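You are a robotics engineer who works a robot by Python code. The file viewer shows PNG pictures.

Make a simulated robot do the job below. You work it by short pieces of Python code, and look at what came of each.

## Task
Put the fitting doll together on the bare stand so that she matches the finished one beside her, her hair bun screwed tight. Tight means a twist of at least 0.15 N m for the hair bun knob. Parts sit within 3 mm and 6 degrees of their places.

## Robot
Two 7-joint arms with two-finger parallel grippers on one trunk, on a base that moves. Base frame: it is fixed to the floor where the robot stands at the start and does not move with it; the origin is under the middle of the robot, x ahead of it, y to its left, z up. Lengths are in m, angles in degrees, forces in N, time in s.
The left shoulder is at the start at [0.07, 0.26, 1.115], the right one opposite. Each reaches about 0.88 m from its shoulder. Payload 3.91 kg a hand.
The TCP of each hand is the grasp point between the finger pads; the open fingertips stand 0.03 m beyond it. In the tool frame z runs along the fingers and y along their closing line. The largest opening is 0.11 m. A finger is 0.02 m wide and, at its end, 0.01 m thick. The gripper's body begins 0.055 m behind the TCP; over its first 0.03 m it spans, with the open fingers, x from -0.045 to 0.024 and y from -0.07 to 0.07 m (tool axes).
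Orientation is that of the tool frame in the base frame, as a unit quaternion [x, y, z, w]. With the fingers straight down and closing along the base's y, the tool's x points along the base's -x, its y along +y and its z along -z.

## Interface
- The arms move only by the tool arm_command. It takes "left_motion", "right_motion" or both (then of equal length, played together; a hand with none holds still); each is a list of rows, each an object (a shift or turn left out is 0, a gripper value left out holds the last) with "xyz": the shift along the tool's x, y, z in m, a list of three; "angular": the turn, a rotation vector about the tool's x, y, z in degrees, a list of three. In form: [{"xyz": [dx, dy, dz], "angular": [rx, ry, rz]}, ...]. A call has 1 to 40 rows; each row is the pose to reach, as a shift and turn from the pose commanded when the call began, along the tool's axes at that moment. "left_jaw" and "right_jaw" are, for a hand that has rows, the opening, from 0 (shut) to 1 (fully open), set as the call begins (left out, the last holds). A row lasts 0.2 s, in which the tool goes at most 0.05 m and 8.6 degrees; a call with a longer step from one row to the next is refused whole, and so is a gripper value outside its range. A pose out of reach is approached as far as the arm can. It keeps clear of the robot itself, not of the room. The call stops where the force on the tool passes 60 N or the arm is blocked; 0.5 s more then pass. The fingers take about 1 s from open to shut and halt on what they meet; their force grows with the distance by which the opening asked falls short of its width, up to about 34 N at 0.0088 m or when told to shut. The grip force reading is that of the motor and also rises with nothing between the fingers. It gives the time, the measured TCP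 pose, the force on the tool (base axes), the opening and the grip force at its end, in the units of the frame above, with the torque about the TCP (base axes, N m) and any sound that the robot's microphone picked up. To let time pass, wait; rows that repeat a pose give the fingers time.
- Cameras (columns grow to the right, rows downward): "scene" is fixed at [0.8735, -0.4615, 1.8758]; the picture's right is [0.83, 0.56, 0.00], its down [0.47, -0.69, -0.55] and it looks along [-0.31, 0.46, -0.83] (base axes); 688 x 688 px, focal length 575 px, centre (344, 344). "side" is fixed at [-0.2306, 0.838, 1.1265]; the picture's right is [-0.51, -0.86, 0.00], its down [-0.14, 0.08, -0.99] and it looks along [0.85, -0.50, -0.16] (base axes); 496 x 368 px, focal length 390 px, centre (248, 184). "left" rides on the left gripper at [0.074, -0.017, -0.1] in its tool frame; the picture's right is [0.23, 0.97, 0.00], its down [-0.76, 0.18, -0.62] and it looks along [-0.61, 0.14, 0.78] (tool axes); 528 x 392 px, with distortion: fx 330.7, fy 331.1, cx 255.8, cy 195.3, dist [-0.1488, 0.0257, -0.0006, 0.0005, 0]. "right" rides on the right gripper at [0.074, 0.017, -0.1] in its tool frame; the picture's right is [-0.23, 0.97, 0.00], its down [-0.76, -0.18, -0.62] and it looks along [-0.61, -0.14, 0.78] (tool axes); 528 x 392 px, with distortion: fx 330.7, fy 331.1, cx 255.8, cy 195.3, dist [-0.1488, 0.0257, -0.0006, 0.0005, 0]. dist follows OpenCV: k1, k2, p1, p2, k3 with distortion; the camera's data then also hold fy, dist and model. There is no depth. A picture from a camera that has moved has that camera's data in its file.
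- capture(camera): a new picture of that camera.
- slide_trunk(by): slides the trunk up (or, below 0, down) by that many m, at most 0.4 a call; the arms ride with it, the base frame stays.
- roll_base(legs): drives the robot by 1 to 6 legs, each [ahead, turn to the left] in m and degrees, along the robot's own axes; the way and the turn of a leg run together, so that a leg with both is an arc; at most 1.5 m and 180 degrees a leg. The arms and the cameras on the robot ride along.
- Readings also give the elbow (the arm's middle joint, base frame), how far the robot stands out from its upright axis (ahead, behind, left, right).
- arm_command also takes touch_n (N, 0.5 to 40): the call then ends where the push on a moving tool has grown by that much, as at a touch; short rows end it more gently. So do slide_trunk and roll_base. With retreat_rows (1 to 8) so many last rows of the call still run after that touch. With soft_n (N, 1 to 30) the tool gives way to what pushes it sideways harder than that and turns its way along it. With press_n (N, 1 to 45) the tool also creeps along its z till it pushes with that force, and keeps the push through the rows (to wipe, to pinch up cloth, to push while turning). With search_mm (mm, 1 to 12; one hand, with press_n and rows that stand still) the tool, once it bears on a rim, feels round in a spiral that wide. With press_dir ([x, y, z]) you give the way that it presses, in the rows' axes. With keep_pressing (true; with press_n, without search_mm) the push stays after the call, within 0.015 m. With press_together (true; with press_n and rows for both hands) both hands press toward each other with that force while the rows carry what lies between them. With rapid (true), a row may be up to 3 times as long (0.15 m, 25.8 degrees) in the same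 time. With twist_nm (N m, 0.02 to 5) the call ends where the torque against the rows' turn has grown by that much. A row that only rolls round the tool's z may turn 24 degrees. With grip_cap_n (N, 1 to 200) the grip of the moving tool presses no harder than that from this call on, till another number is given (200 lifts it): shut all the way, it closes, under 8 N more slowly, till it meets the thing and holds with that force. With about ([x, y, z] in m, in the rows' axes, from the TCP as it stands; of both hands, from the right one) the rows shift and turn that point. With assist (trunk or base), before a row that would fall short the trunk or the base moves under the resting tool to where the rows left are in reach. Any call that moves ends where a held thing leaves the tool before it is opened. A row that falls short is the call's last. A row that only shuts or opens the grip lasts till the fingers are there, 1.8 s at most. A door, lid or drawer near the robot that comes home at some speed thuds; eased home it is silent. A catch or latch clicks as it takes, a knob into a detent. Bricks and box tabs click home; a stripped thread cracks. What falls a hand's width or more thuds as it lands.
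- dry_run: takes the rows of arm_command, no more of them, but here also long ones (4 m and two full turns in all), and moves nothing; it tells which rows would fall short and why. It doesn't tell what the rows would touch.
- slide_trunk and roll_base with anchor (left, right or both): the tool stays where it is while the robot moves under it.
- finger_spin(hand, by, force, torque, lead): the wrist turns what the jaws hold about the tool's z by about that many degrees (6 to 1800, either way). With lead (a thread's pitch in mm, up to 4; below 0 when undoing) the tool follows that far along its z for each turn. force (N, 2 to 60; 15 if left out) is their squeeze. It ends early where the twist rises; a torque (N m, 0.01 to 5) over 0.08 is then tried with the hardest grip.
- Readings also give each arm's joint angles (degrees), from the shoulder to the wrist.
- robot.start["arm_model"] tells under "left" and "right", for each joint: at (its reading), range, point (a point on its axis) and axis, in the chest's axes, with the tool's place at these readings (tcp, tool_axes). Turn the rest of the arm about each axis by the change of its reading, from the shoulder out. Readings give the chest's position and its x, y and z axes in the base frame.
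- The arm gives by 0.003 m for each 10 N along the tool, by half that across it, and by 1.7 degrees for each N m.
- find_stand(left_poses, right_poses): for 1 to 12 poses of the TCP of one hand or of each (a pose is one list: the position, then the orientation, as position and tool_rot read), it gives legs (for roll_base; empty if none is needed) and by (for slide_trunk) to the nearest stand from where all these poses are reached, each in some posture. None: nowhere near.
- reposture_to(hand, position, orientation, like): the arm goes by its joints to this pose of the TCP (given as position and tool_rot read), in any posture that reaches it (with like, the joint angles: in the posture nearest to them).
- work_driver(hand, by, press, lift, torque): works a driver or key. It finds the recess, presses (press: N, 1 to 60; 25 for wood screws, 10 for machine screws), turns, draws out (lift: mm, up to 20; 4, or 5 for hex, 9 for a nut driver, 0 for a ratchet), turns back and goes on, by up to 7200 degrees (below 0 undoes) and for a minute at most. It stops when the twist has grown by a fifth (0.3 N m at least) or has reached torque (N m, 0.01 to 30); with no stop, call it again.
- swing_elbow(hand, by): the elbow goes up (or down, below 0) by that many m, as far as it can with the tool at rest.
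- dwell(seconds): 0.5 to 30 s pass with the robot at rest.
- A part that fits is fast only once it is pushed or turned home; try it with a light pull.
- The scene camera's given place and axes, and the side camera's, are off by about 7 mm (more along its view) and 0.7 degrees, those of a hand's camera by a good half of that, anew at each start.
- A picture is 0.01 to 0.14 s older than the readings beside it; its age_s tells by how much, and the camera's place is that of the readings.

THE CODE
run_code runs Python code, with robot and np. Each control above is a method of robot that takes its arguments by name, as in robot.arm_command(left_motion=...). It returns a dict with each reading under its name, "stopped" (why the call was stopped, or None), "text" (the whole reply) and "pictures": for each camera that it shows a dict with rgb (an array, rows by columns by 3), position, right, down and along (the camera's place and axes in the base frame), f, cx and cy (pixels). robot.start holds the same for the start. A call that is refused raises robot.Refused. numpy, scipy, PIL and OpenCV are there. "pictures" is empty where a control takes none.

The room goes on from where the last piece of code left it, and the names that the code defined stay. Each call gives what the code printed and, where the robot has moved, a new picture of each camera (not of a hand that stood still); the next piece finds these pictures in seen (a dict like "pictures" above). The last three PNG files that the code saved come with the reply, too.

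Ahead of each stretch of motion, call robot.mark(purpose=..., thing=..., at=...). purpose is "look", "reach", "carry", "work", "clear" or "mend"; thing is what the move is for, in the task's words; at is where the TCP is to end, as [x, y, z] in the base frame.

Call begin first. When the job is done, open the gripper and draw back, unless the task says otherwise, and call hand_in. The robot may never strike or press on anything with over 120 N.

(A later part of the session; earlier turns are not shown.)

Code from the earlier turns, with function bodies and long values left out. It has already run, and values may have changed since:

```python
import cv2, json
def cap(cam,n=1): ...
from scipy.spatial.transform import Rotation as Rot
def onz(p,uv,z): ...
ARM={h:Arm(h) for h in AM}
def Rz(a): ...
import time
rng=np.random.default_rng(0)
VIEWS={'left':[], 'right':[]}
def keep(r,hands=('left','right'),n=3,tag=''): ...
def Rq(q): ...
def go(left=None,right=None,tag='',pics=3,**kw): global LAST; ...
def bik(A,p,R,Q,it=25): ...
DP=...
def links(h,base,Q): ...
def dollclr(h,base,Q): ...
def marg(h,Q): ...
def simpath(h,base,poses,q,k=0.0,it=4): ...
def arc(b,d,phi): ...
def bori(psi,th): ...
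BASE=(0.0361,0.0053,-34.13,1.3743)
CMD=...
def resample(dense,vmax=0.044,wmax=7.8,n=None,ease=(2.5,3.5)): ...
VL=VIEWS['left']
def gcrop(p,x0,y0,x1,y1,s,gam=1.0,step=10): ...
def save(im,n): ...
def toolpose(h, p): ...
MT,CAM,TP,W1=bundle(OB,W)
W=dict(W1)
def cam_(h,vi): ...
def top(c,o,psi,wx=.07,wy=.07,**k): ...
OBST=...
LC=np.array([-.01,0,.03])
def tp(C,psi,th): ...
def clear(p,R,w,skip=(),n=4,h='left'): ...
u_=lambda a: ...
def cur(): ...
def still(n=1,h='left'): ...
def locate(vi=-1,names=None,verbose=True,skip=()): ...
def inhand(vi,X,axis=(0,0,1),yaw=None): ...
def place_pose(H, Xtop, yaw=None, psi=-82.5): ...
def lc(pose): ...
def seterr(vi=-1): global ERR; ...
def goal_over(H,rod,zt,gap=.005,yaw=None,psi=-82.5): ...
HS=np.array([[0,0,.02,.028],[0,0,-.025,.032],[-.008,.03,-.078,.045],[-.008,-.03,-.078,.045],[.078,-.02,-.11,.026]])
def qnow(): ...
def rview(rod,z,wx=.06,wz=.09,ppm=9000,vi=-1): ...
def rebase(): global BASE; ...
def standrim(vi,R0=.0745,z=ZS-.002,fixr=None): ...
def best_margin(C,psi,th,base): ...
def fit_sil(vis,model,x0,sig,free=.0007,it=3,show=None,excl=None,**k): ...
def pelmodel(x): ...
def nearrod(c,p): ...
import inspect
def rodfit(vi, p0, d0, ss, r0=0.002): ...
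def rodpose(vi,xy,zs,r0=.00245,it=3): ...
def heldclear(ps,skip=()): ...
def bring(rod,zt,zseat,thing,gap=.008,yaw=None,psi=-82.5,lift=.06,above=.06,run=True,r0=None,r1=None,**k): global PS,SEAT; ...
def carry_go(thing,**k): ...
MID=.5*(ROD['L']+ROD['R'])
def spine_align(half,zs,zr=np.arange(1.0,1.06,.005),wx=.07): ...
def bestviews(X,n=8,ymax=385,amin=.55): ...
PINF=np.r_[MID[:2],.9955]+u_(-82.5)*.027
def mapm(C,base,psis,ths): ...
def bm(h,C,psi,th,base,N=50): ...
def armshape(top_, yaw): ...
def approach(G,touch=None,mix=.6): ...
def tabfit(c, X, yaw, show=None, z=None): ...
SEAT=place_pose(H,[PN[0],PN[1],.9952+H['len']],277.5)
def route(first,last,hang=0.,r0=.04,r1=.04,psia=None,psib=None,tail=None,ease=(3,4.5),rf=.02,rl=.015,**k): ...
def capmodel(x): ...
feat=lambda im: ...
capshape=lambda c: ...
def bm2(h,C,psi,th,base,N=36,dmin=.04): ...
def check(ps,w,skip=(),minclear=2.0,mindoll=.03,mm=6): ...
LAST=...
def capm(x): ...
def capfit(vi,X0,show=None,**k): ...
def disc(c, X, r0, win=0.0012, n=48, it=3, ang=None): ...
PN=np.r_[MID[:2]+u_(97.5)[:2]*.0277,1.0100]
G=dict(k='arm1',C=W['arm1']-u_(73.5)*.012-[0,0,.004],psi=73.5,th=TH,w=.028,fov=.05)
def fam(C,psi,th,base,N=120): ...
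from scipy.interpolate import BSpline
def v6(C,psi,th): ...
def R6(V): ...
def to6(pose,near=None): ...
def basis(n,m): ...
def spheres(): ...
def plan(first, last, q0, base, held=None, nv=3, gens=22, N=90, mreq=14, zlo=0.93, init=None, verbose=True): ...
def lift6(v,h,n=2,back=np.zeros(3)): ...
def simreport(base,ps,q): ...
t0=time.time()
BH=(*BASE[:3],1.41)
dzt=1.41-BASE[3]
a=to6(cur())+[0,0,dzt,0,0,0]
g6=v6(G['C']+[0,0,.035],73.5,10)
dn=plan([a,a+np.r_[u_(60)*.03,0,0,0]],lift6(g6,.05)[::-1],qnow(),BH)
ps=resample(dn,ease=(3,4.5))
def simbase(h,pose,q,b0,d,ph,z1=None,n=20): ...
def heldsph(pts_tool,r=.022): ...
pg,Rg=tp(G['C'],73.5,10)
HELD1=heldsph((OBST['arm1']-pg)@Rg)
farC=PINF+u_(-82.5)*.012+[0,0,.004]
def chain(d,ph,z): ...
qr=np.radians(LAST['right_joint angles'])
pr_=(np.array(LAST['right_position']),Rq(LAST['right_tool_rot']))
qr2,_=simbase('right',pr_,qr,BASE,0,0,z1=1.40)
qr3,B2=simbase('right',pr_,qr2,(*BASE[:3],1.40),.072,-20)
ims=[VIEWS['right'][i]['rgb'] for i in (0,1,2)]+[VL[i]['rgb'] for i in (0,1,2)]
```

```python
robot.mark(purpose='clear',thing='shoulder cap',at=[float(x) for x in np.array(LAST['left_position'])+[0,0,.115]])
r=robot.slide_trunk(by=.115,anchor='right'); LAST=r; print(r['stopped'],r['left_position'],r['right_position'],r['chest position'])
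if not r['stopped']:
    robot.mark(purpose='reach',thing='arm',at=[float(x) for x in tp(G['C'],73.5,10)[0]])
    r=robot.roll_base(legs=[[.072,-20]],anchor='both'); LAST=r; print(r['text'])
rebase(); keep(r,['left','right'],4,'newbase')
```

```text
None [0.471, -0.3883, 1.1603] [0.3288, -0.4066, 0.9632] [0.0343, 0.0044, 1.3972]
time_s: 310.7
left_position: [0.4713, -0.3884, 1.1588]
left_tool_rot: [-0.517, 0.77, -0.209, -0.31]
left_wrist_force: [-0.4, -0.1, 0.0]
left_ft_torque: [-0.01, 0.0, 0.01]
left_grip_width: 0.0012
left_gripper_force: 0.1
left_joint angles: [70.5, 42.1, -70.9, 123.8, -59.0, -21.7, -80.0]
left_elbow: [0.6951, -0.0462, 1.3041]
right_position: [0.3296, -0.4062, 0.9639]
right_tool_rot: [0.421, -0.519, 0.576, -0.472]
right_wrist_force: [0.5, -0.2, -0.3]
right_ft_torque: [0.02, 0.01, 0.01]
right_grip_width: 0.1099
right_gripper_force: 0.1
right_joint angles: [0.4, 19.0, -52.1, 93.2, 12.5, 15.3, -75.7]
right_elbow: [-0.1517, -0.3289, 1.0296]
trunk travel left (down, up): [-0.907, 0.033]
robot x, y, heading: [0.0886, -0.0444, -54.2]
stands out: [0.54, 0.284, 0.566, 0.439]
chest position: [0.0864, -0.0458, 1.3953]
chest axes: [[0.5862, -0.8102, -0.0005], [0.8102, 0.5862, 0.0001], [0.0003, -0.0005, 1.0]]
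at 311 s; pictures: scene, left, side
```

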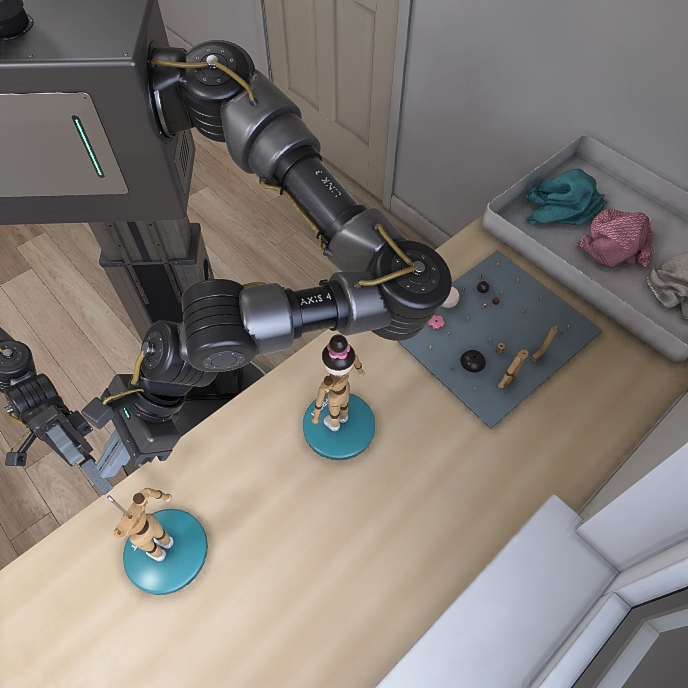

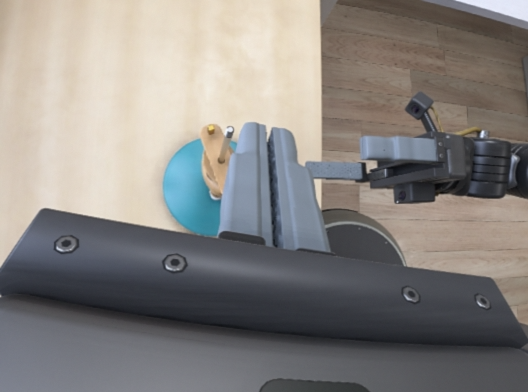

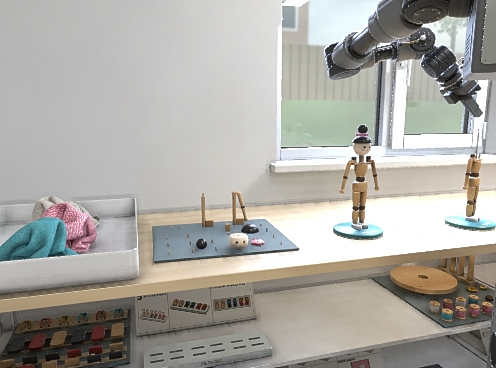

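```python
p,R=toolpose('left',VL[-1]); print('rot vs cmd',np.degrees(Rot.from_matrix(R@CMD['left'][1].T).as_rotvec()).round(2),np.degrees(Rot.from_matrix(Rq(LAST['left_tool_rot'])@CMD['left'][1].T).as_rotvec()).round(2),(p-CMD['left'][0])*1000)
print(standrim(len(VL)-1,fixr=.0748))
CMD['left']=(p,CMD['left'][1]); VL[-1]['cmd']=CMD['left']; ERR=np.zeros(3); ERRM=np.zeros(3); ERRS=np.zeros(3)
PLANSRC=inspect.getsource(plan).replace("f=L+pen+.03*JL;","f=L+pen+.03*JL+lean*np.linalg.norm(V[...,4:],axis=2).mean(0);").replace("init=None,verbose=True","init=None,verbose=True,lean=.006"); exec(PLANSRC)
a=to6(cur()); g6=v6(G['C']+[0,0,.035],73.5,10)
dn=plan([a,a+np.r_[u_(40)*.03,0,0,0]],lift6(g6,.05)[::-1],qnow(),BASE,gens=26); PS=resample(dn,ease=(3,4.5)); simreport(BASE,PS+[tp(G['C'],73.5,10)],qnow()); print(check(PS,.028))
save(rview(PN,1.0,.14,.2,4500),'b.png')
```

```text
rot vs cmd [-0.05 -0.07 -0.2 ] [ 0.05 -0.1  -0.21] [  0.9347   2.845  113.5901]
(array([ 0.42, -0.71]), np.float64(74.75), 37, np.float64(0.1))
vias [[0.68, -0.14, 1.04, -33.78, -1.82, -15.36], [0.75, -0.01, 1.01, 4.78, -0.65, -6.17], [0.78, 0.11, 0.99, 35.16, -1.14, 0.61]] cost 1.24 pen 0.0
31 rows, margins [20, 19, 18, 18, 18, 18, 18, 17, 16, 16, 15, 15, 14, 15, 15, 15, 16, 17, 18, 18, 19, 20, 21, 22, 24, 25, 27, 32, 34, 35, 40] doll 0.092 err 0.0 end [ 43.  85. -96.  66. -44.   7.  25.]
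30 rows; margin 14.0 err 0.0 doll: arm 0.092 hand 58.9 end [ 46.  89. -93.  70. -49.   5.  23.] [((31.7, 2), 'arm1'), ((38.6, 2), 'post1'), ((50.4, 2), 'S_pelvis'), ((58.7, 1), 'doll')] every row is in reach
True
at 311 s; pictures: scene, side, b.png
```

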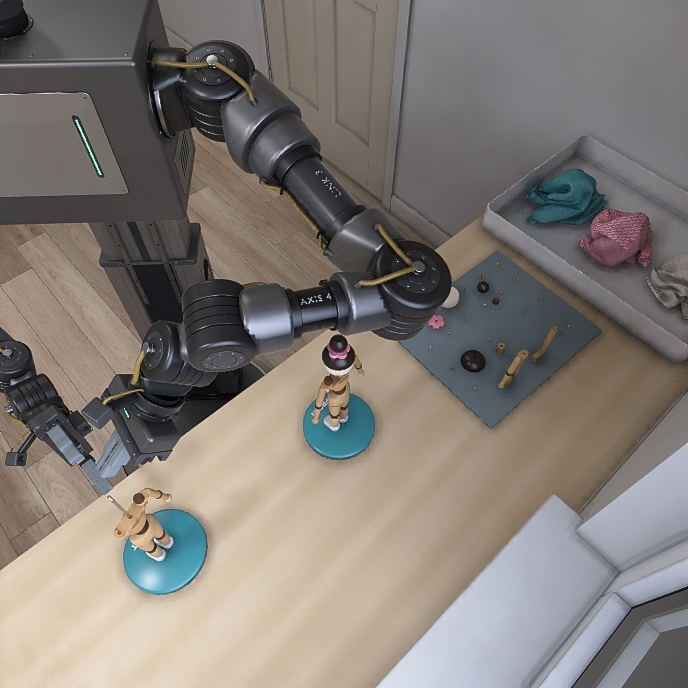

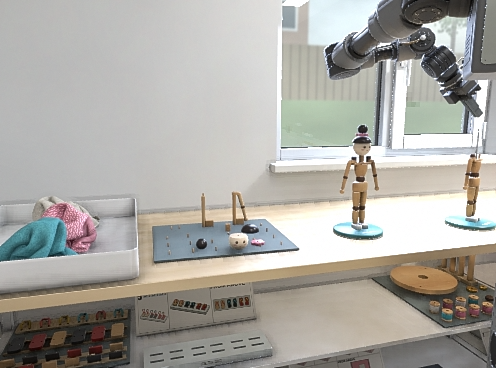

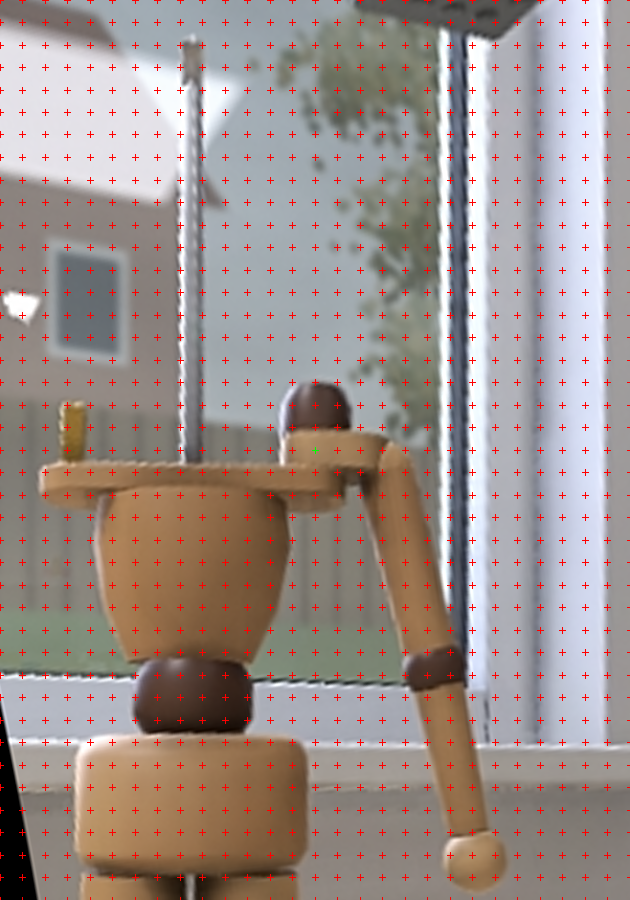

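```python
robot.mark(purpose='reach',thing='arm',at=[float(x) for x in tp(G['C'],73.5,10)[0]])
r=go(PS,tag='prearm1',pics=5,left_jaw=.028/.11); locate(); seterr(); vi=len(VL)-1
c=cam_('left',vi); save(top(c,W['arm1'],73.5,.05,.06,ppm=14000,grid=.005),'a.png')
Xh,yw,wd=tabfit(c,W['arm1'],-106.5)
```

```text
t 317.0 stopped None
left pos [0.8494, 0.2459, 0.9573] -cmd mm [ 3.5 -0.8  1. ] rot err [-0.11 -0.21 -0.49] F [0.0, -0.4, 0.3] T [-0.01, -0.01, -0.01] grip 0.0281 0.1 j [38.7, 89.2, -84.5, 69.9, -49.5, 4.5, 22.8]
  >> left joints allow a turn about the tool's z of: [190.0, -140.0]
view 92 shift [-0.3  0.2  0.3] [0.01 0.01 0.02] true-cmd [ 2.7 -0.1  0.8] [-0.21 -0.12 -0.59] {'hair': [0.2, 0.2], 'neck': [-0.2, -0.2]}
tab: centre [0.21 0.11] yaw -107.46 width 15.84 len 24.3 med 0.66
at 317 s; pictures: scene, left, side, a.png
```

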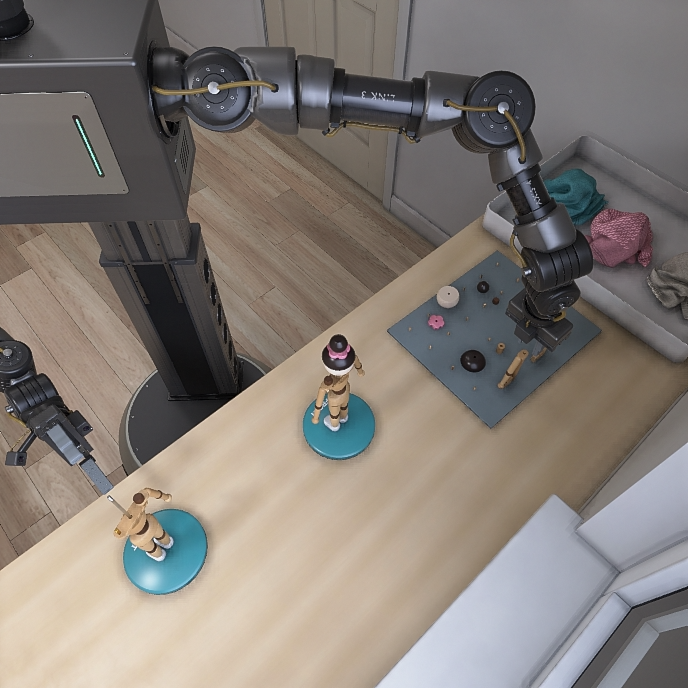

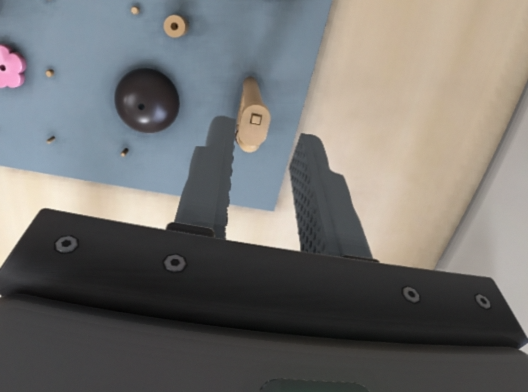

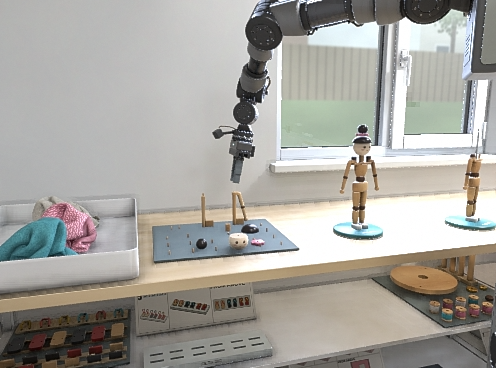

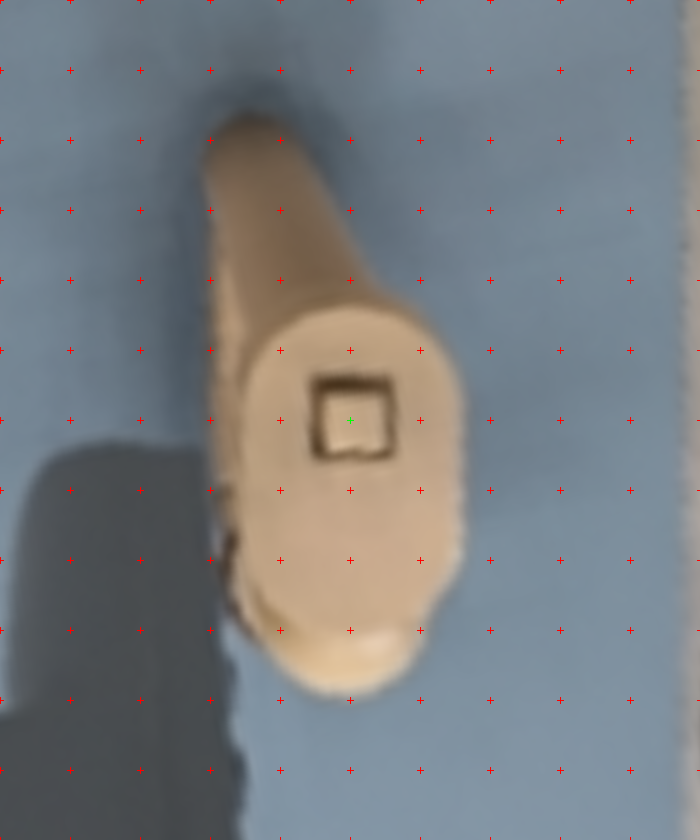

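```python
W['arm1']=Xh; OBST['arm1']=armshape(Xh,-106.8); G['C']=Xh-u_(73.5)*.012-[0,0,.004]; ERRM=ERR.copy()
if approach(G,mix=1):
    vi=len(VL)-1; c=cam_('left',vi); X2,yw,wd=tabfit(c,W['arm1'],-106.8); p,R=TP['left',vi]; off=(p+R@LC-X2)@Rz(73.5)*1000; print('corner - hole',off.round(1))
    if abs(off[1])<1.5 and abs(off[0]+12)<2 and abs(off[2]+4)<1.3:
        r=go(still(),tag='griparm1',left_jaw=0,grip_cap_n=20,pics=6); locate(); seterr()
    save(np.hstack([top(cam_('left',i),X2,73.5,.04,.04,ppm=16000,grid=.004,gam=.7) for i in (vi,len(VL)-1)]),'a.png')
```

```text
5 [((6.1, 2), 'arm1'), ((8.7, 2), 'post1'), ((87.5, 2), 'post2'), ((95.5, 2), 'neck')]
t 318.3 stopped None
left pos [0.8453, 0.2454, 0.9224] -cmd mm [ 1.9 -1.4  1.9] rot err [-0.11 -0.21 -0.49] F [0.1, -0.3, 0.5] T [-0.03, 0.01, -0.02] grip 0.0281 0.0 j [35.3, 85.3, -86.5, 66.1, -44.3, 5.5, 23.9]
  >> left joints allow a turn about the tool's z of: [200.0, -150.0]
view 93 shift [-0.3  0.5 -0.1] [0.01 0.   0.02] true-cmd [2.  0.6 1.4] [-0.09 -0.24 -0.41] {'hair': [0.2, 0.0], 'neck': [-0.2, -0.0]}
tab: centre [0.15 0.03] yaw -108.78 width 15.63 len 23.8 med 0.91
corner - hole [-11.7   0.9  -3.4]
t 319.2 stopped None
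left pos [0.845, 0.2451, 0.9228] -cmd mm [ 1.6 -1.7  2.3] rot err [-0.18 -0.14 -0.33] F [0.0, -0.2, 0.4] T [0.0, 0.03, -0.02] grip 0.0154 17.3 j [35.3, 85.3, -86.4, 66.2, -44.5, 5.5, 24.1]
  >> left joints allow a turn about the tool's z of: [200.0, -150.0]
view 94 shift [-0.2  0.4 -0. ] [0.01 0.   0.02] true-cmd [1.7 0.2 1.8] [-0.1  -0.23 -0.22] {'hair': [0.2, 0.0], 'neck': [-0.2, -0.1]}
at 319 s; pictures: scene, left, side, a.png
```

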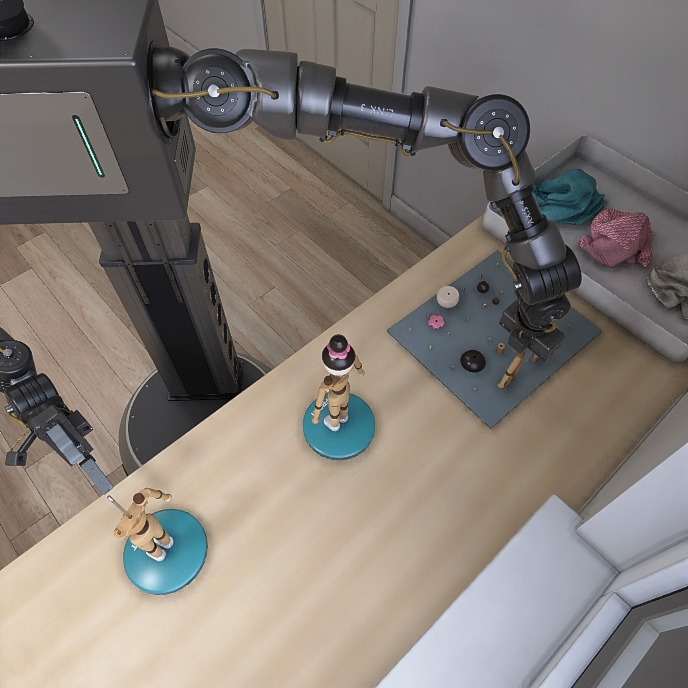

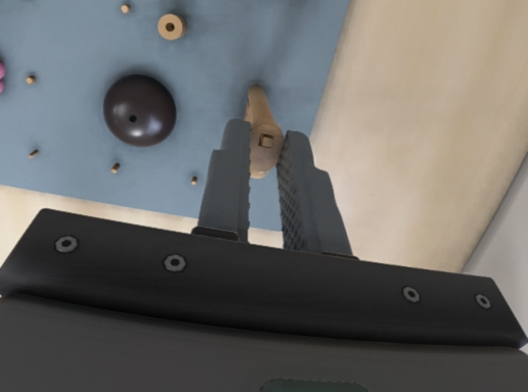

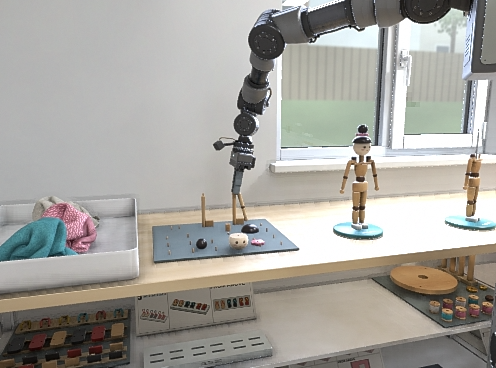

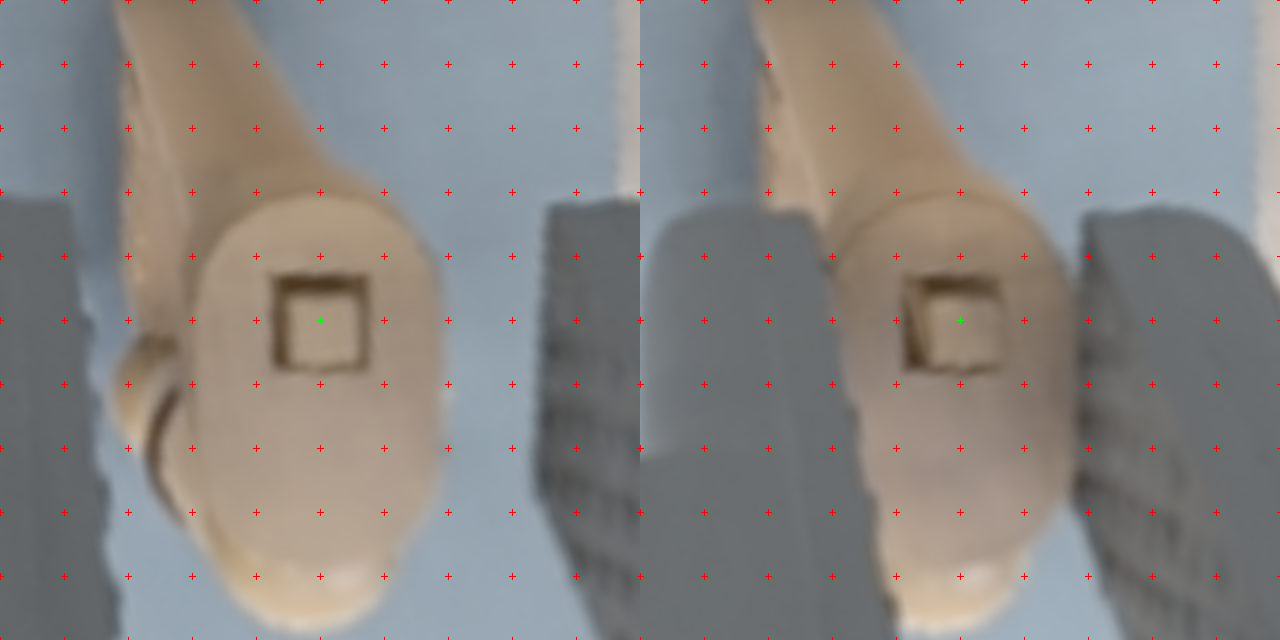

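```python
X=X2+u_(163.5)*.00045-u_(73.5)*.0002; H=inhand(94,X,yaw=73.3); H.update(len=.008,k='arm1',w=.0155); print(H['top']*1000)
p,R=TP['left',94]; H['pts']=(armshape(X,-106.7)-p)@R; OBST.pop('arm1')
PF=np.r_[MID[:2]+u_(-82.5)[:2]*.0268+u_(-172.5)[:2]*.0005,1.0108]
ERRS=np.array([.0008,0,.0008])
def bring2(rod,zt,zseat,gap,yaw=None,psi=-82.5,lift=.05,above=.04,back=np.zeros(3),lback=np.zeros(3),near=None,ease=(4,4.5),skip=(),**k):
    global PS,SEAT
    goal=goal_over(H,rod,zt,gap,yaw,psi); SEAT=place_pose(H,[rod[0],rod[1],zseat+H['len']],yaw,psi); print('seat',clear(*SEAT,H['w']),clear(*SEAT,H['w']+.008,n=2))
    a=to6(cur()); g=to6(lc(goal),near=a[3] if near is None else near)
    dn=plan(lift6(a,lift,back=lback),lift6(g,above,back=back)[::-1],qnow(),BASE,held=heldsph(H['pts']),**k); PS=resample(dn,ease=ease)
    simreport(BASE,PS+[(SEAT[0]-ERRS+[0,0,z],SEAT[1]) for z in np.linspace(zt+gap-zseat,0,4)[1:]],qnow()); hc=heldclear(PS,skip); print('held',[(float(a_),b_) for a_,b_ in hc])
    return check(PS,H['w'])
ok=bring2(PF,1.0108,.996,.007,yaw=97.0,lift=.05,above=.04,back=u_(-82.5)*.012,gens=28); print(ok)
V=np.array([to6(lc(x)) for x in PS]); print(np.c_[V[:,:3],V[:,3],np.hypot(V[:,4],V[:,5])].round(3)[::2])
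```

```text
[ 2.2657  0.5363 29.1954]
seat [(4.3, 'S_chest', 5), (18.0, 'S_pelvis', 0), (39.3, 'S_armN', 5), (39.9, 'S_capN', 5)] [(7.4, 'S_chest', 5), (18.0, 'S_pelvis', 0)]
vias [[0.83, 0.2, 1.04, 93.35, 2.69, -12.19], [0.8, -0.07, 1.02, 92.47, 0.12, -76.35], [0.72, -0.25, 0.95, 97.63, -16.8, -20.07]] cost 1.44 pen 0.0
34 rows, margins [39, 36, 34, 36, 39, 43, 43, 42, 43, 43, 34, 24, 18, 18, 20, 21, 21, 21, 21, 22, 22, 23, 24, 25, 26, 22, 18, 15, 15, 16, 16, 17, 17, 17] doll 0.116 err 0.0 end [  93.   -5. -126.   62.  -67.   25.  130.]
held [(3.5, 'post1'), (8.0, 'S_chest'), (16.9, 'S_pelvis'), (40.1, 'S_capN'), (41.0, 'S_thighR'), (41.1, 'S_waist')]
31 rows; margin 14.0 err 0.0 doll: arm 0.116 hand 75.6 end [  95.   -5. -124.   63.  -69.   26.  129.] [((12.3, 2), 'S_pelvis'), ((12.7, 5), 'post1'), ((15.3, 5), 'S_chest'), ((43.1, 2), 'S_capN')] every row is in reach
True
[[ 0.842  0.242  0.898 73.5   10.   ]
 [ 0.841  0.238  0.945 75.478  7.938]
 [ 0.834  0.215  0.996 85.145  4.409]
 [ 0.827  0.17   1.022 90.71  17.427]
 [ 0.82   0.111  1.03  92.664 32.223]
 [ 0.814  0.048  1.029 92.873 47.27 ]
 [ 0.802 -0.033  1.021 92.998 59.804]
 [ 0.782 -0.114  1.004 93.921 58.863]
 [ 0.759 -0.173  0.983 95.337 45.958]
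 [ 0.727 -0.227  0.972 96.485 32.746]
 [ 0.677 -0.289  0.978 97.184 21.147]
 [ 0.621 -0.345  0.997 97.349 12.834]
 [ 0.564 -0.397  1.022 97.226  6.683]
 [ 0.506 -0.449  1.045 97.079  6.824]
 [ 0.474 -0.47   1.041 96.999  9.976]
 [ 0.474 -0.467  1.022 96.999  9.976]]
at 319 s; pictures: scene, side
```

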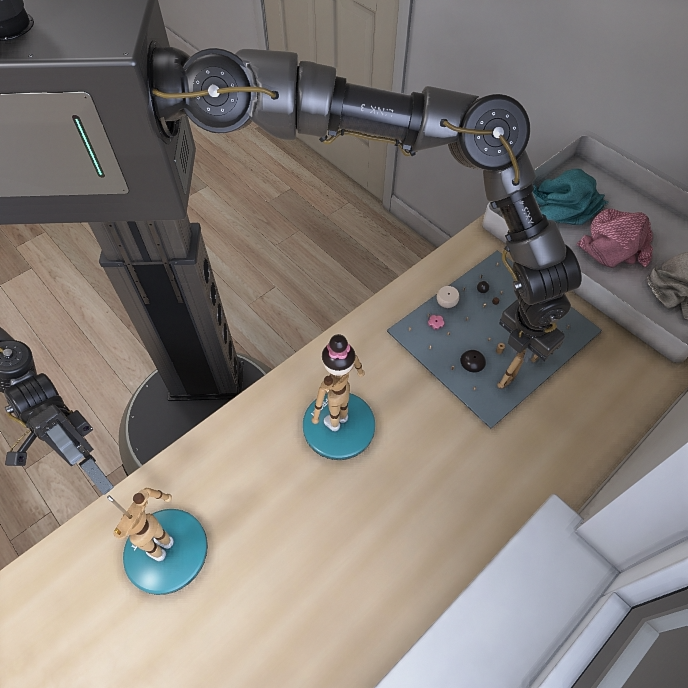

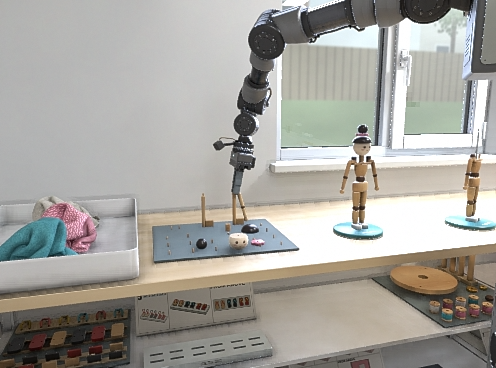

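```python
def showps(ps,k=3):
    V=np.array([to6(lc(x)) for x in ps]); print(np.c_[V[:,:3],V[:,3],np.hypot(V[:,4],V[:,5])].round(3)[::k].tolist(),'max lean',np.hypot(V[:,4],V[:,5]).max().round())
cand=[]
for init in ([[.82,.12,.99,80,0,0],[.80,-.1,.97,85,5,-10],[.66,-.36,1.0,95,0,-5]],[[.84,.12,.99,80,10,-10],[.82,-.12,.96,85,15,-25],[.64,-.40,1.0,95,0,-5]]):
    ok=bring2(PF,1.0108,.996,.007,yaw=97.0,lift=.05,above=.04,back=u_(-82.5)*.025,gens=30,init=np.array(init,float),lean=.012,mreq=12); showps(PS); cand.append((ok,PS))
```

```text
seat [(4.3, 'S_chest', 5), (18.0, 'S_pelvis', 0), (39.3, 'S_armN', 5), (39.9, 'S_capN', 5)] [(7.4, 'S_chest', 5), (18.0, 'S_pelvis', 0)]
vias [[0.77, 0.21, 1.06, 82.98, -5.6, -22.02], [0.76, 0.01, 0.91, 99.42, -1.91, -50.32], [0.69, -0.28, 0.93, 99.16, -22.2, -17.16]] cost 1.49 pen 0.0
33 rows, margins [39, 36, 35, 38, 42, 41, 40, 40, 36, 26, 20, 18, 19, 21, 22, 24, 24, 25, 26, 26, 27, 28, 28, 25, 21, 16, 12, 13, 13, 14, 14, 15, 15] doll 0.089 err 0.0 end [  92.   -6. -124.   60.  -69.   24.  128.]
held [(3.5, 'post1'), (8.0, 'S_chest'), (16.9, 'S_pelvis'), (40.1, 'S_capN'), (41.0, 'S_thighR'), (41.1, 'S_waist')]
30 rows; margin 12.0 err 0.0 doll: arm 0.089 hand 52.3 end [  94.   -5. -123.   62.  -70.   25.  128.] [((12.6, 5), 'post1'), ((15.3, 5), 'S_chest'), ((18.5, 2), 'S_pelvis'), ((43.1, 2), 'S_capN')] every row is in reach
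[[0.842, 0.242, 0.898, 73.5, 10.0], [0.822, 0.232, 0.973, 76.298, 0.431], [0.783, 0.192, 1.024, 83.449, 21.063], [0.766, 0.09, 0.972, 92.712, 38.781], [0.747, -0.028, 0.928, 98.102, 42.441], [0.719, -0.149, 0.924, 99.273, 34.576], [0.674, -0.26, 0.944, 98.957, 25.404], [0.608, -0.355, 0.981, 98.348, 15.82], [0.531, -0.435, 1.027, 97.559, 7.098], [0.474, -0.474, 1.04, 96.999, 9.976]] max lean 43.0
seat [(4.3, 'S_chest', 5), (18.0, 'S_pelvis', 0), (39.3, 'S_armN', 5), (39.9, 'S_capN', 5)] [(7.4, 'S_chest', 5), (18.0, 'S_pelvis', 0)]
vias [[0.81, 0.15, 0.96, 91.07, 1.89, -36.46], [0.86, -0.03, 0.89, 90.16, -18.99, -45.95], [0.75, -0.31, 0.98, 96.81, -17.19, -3.26]] cost 1.49 pen 0.0
34 rows, margins [39, 36, 37, 44, 51, 50, 49, 44, 41, 41, 43, 41, 34, 28, 24, 22, 20, 20, 20, 20, 21, 22, 23, 22, 20, 17, 14, 12, 12, 13, 14, 14, 15, 15] doll 0.175 err 0.0 end [  92.   -6. -124.   60.  -69.   24.  128.]
held [(3.5, 'post1'), (8.0, 'S_chest'), (16.9, 'S_pelvis'), (40.1, 'S_capN'), (41.0, 'S_thighR'), (41.1, 'S_waist')]
31 rows; margin 12.0 err 0.0 doll: arm 0.175 hand 144.5 end [  94.   -5. -123.   62.  -70.   25.  128.] [((12.7, 5), 'post1'), ((15.3, 5), 'S_chest'), ((18.5, 2), 'S_pelvis'), ((43.1, 2), 'S_capN')] every row is in reach
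[[0.842, 0.242, 0.898, 73.5, 10.0], [0.836, 0.222, 0.942, 77.266, 2.651], [0.824, 0.176, 0.951, 85.256, 21.505], [0.832, 0.079, 0.933, 90.594, 40.287], [0.84, -0.044, 0.912, 91.099, 42.642], [0.808, -0.162, 0.932, 93.215, 32.002], [0.755, -0.265, 0.966, 95.415, 20.193], [0.677, -0.354, 0.999, 96.644, 12.825], [0.58, -0.424, 1.03, 96.929, 8.661], [0.483, -0.481, 1.054, 96.994, 9.695], [0.474, -0.467, 1.022, 96.999, 9.976]] max lean 44.0
at 319 s; pictures: scene, side
```

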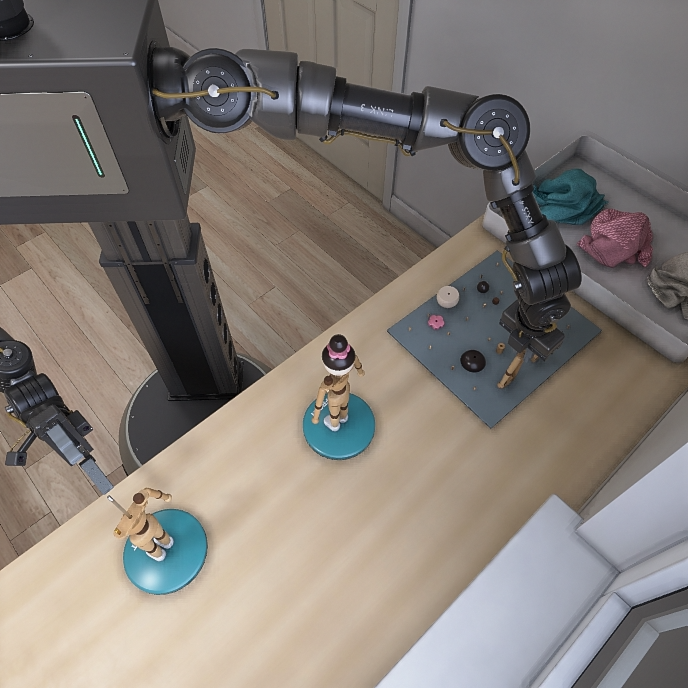

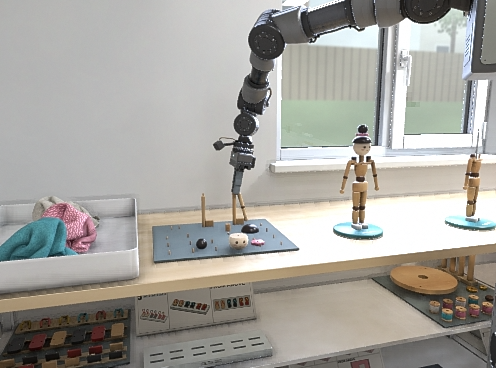

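```python
sc_=cap('scene',3); ss=cap('side',3)
save(np.hstack([gcrop(sc_,480,470,640,630,4,step=20),gcrop(ss,250,130,330,210,8)]),'a.png')
print([k for k in CAM if k[0] in('scene','side')])
for uv in ((555,495),(384,686),(582,517)):
    print(uv,[onz(sc_,uv,z).round(3).tolist() for z in (.78,.9,.95,1.0)])
print([onz(ss,(270,166),z).round(3).tolist() for z in (.9,.92,.95)], onz(ss,(300,205),.78), onz(ss,(160,213),.78))
```

```text
[('scene', 0), ('side', 0)]
(555, 495) [[1.006, 0.077, 0.78], [0.991, 0.018, 0.9], [0.985, -0.007, 0.95], [0.979, -0.031, 1.0]]
(384, 686) [[0.899, -0.381, 0.78], [0.896, -0.39, 0.9], [0.895, -0.394, 0.95], [0.894, -0.397, 1.0]]
(582, 517) [[1.065, 0.065, 0.78], [1.044, 0.008, 0.9], [1.035, -0.016, 0.95], [1.027, -0.04, 1.0]]
[[1.402, -0.254, 0.9], [1.258, -0.157, 0.92], [1.042, -0.013, 0.95]] [ 1.0273 -0.1547  0.78  ] [1.1843 0.3919 0.78  ]
at 319 s; pictures: a.png
```

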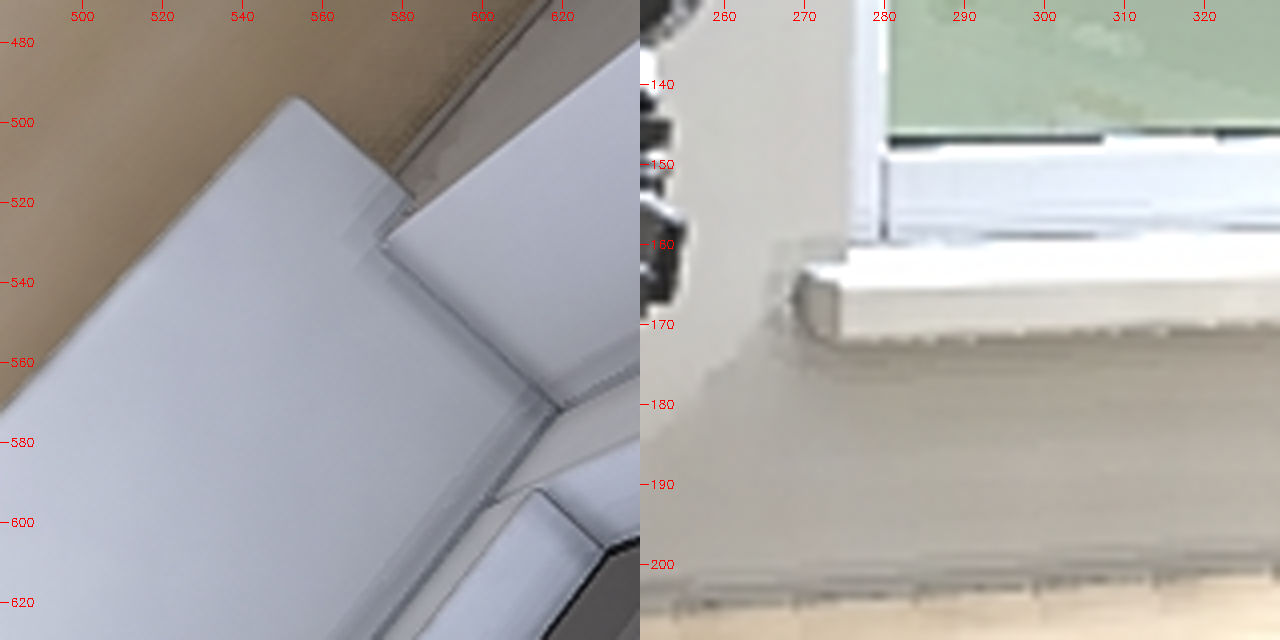

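```python
NW=np.array([.9675,-.253,0])
PLANSRC=PLANSRC.replace("pen+=np.maximum(0,.05-D[:,:,:nd].min((1,2)))*20","pen+=np.maximum(0,.05-D[:,:,:nd].min((1,2)))*20+np.maximum(0,(hs@NW+hs0[:,3]).max(1)-.905)*20"); exec(PLANSRC)
def wallclr(ps):
    Q,E=simpath('left',BASE,ps,qnow()); pts,rad,_=links('left',BASE,Q); hs=np.array([p+HS[:,:3]@R.T for p,R in ps])
    return round(.955-(pts@NW+rad).max(),3),round(.955-(hs@NW+HS[:,3]).max(),3),'elbow top',round((pts[...,2]+rad).max(),2)
PS=cand[1][1]; wc=wallclr(PS); print(wc, min((p+H['pts']@R.T)[:,2].min() for p,R in PS), max(((p+H['pts']@R.T)@NW).max() for p,R in PS))
if min(wc[:2])>.04 and check(PS,.0155):
    carry_go('arm')
    vi=len(VL)-1; p,R=toolpose('left',VL[-1]); Xt=p+R@H['top']; print('bottom-pin by readings',((Xt-R@H['axis']*H['len']-PF)@Rz(97.5)*1000).round(1),'axis',R@H['axis'])
    c=cam_('left',vi)
    save(np.hstack([top(c,np.r_[MID[:2],.996],97.5,.05,.11,ppm=8000,grid=.005),top(c,Xt,97.5,.03,.02933334,ppm=30000,grid=.002)]),'a.png'); save(rview(PF,1.0,.09,.08,11000),'b.png')
```

```text
(np.float64(0.044), np.float64(0.04), 'elbow top', np.float64(1.49)) 0.8036868255250285 0.8364536705388302
at 319 s; pictures: none, as the robot has not moved
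```

```python
PLANSRC=PLANSRC.replace(".max(1)-.905)*20",".max(1)-.875)*20").replace("np.maximum(0,.05-D[:,:,:nd]","np.maximum(0,.065-D[:,:,:nd]"); exec(PLANSRC)
ok=bring2(PF,1.0108,.996,.007,yaw=97.0,lift=.05,above=.04,back=u_(-82.5)*.025,gens=30,init=np.array([[.80,.17,1.0,87,0,-30],[.80,-.02,.93,94,-10,-48],[.72,-.30,.97,97,-18,-10]],float),lean=.010,mreq=13,zlo=.94); showps(PS)
print(ok,wallclr(PS),np.round([(p+H['pts']@R.T)[:,2].min() for p,R in PS],3))
```

```text
seat [(4.3, 'S_chest', 5), (18.0, 'S_pelvis', 0), (39.3, 'S_armN', 5), (39.9, 'S_capN', 5)] [(7.4, 'S_chest', 5), (18.0, 'S_pelvis', 0)]
vias [[0.79, 0.19, 1.01, 84.94, 1.97, -21.42], [0.79, 0.03, 0.9, 95.03, -12.03, -54.88], [0.68, -0.29, 0.96, 94.56, -24.67, -9.15]] cost 1.45 pen 0.0
33 rows, margins [39, 36, 36, 43, 45, 43, 43, 42, 34, 24, 23, 23, 22, 22, 22, 23, 23, 24, 24, 25, 26, 26, 27, 24, 20, 16, 13, 13, 14, 14, 15, 15, 16] doll 0.112 err 0.0 end [  92.   -6. -124.   60.  -68.   24.  128.]
held [(3.5, 'post1'), (8.0, 'S_chest'), (16.9, 'S_pelvis'), (40.1, 'S_capN'), (41.0, 'S_thighR'), (41.1, 'S_waist')]
30 rows; margin 13.0 err 0.0 doll: arm 0.112 hand 69.5 end [  94.   -5. -123.   62.  -70.   25.  129.] [((12.7, 5), 'post1'), ((15.3, 5), 'S_chest'), ((18.5, 2), 'S_pelvis'), ((43.1, 2), 'S_capN')] every row is in reach
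[[0.842, 0.242, 0.898, 73.5, 10.0], [0.825, 0.227, 0.96, 77.069, 2.571], [0.794, 0.181, 0.986, 84.589, 21.19], [0.786, 0.095, 0.943, 90.991, 41.753], [0.763, -0.027, 0.92, 94.33, 45.254], [0.726, -0.145, 0.935, 94.777, 35.33], [0.678, -0.254, 0.961, 94.855, 25.521], [0.614, -0.352, 0.995, 95.372, 17.067], [0.534, -0.434, 1.034, 96.309, 8.915], [0.474, -0.474, 1.04, 96.999, 9.976]] max lean 47.0
True (np.float64(0.123), np.float64(0.125), 'elbow top', np.float64(1.51)) [0.804 0.823 0.849 0.871 0.892 0.908 0.917 0.918 0.912 0.901 0.892 0.885 0.881 0.879 0.878 0.879 0.881 0.884 0.888 0.894 0.902 0.91  0.92  0.931 0.942 0.953
 0.959 0.946 0.933 0.928]
at 319 s; pictures: scene, side
```

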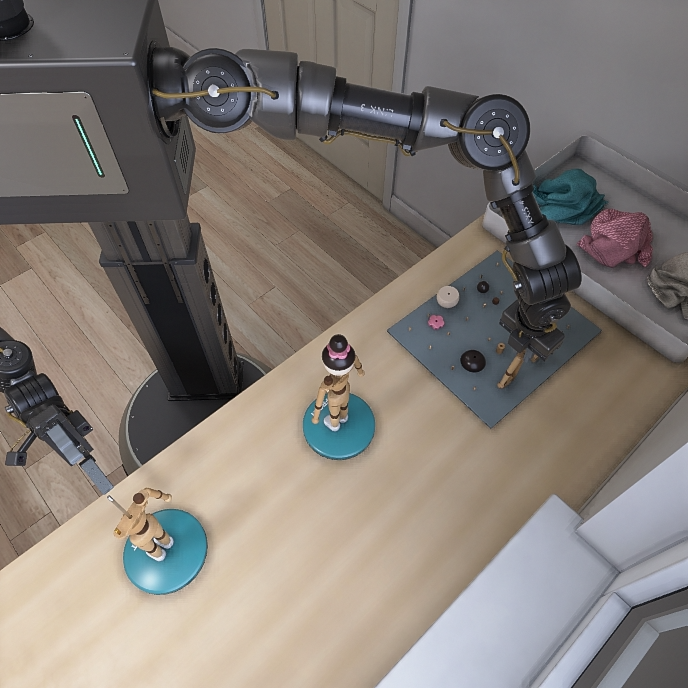

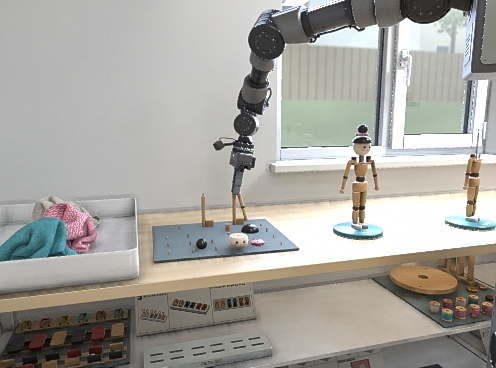

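```python
carry_go('arm')
vi=len(VL)-1; p,R=toolpose('left',VL[-1]); Xt=p+R@H['top']; print('bottom-pin by readings',((Xt-R@H['axis']*H['len']-PF)@Rz(97.5)*1000).round(1),'axis',R@H['axis'])
c=cam_('left',vi)
save(top(c,np.r_[MID[:2],.996],97.5,.05,.11,ppm=9000,grid=.005),'a.png'); save(top(c,Xt,97.5,.03,.03,ppm=25000,grid=.002),'c.png'); save(rview(PF,1.0,.09,.08,11000),'b.png')
```

```text
t 325.6 stopped None
left pos [0.4703, -0.4629, 1.0552] -cmd mm [-2.5 -0.8  1.8] rot err [-0.13 -0.27 -0.18] F [-0.2, -1.1, -0.2] T [0.02, -0.03, -0.04] grip 0.0153 20.9 j [93.0, -4.2, -120.2, 61.8, -72.3, 22.3, 127.2]
  >> left joints allow a turn about the tool's z of: [320.0, -50.0]
bottom-pin by readings [0.6 3.3 7.5] axis [-0.0049  0.0026  1.    ]
at 326 s; pictures: scene, left, side, a.png, c.png, b.png
```

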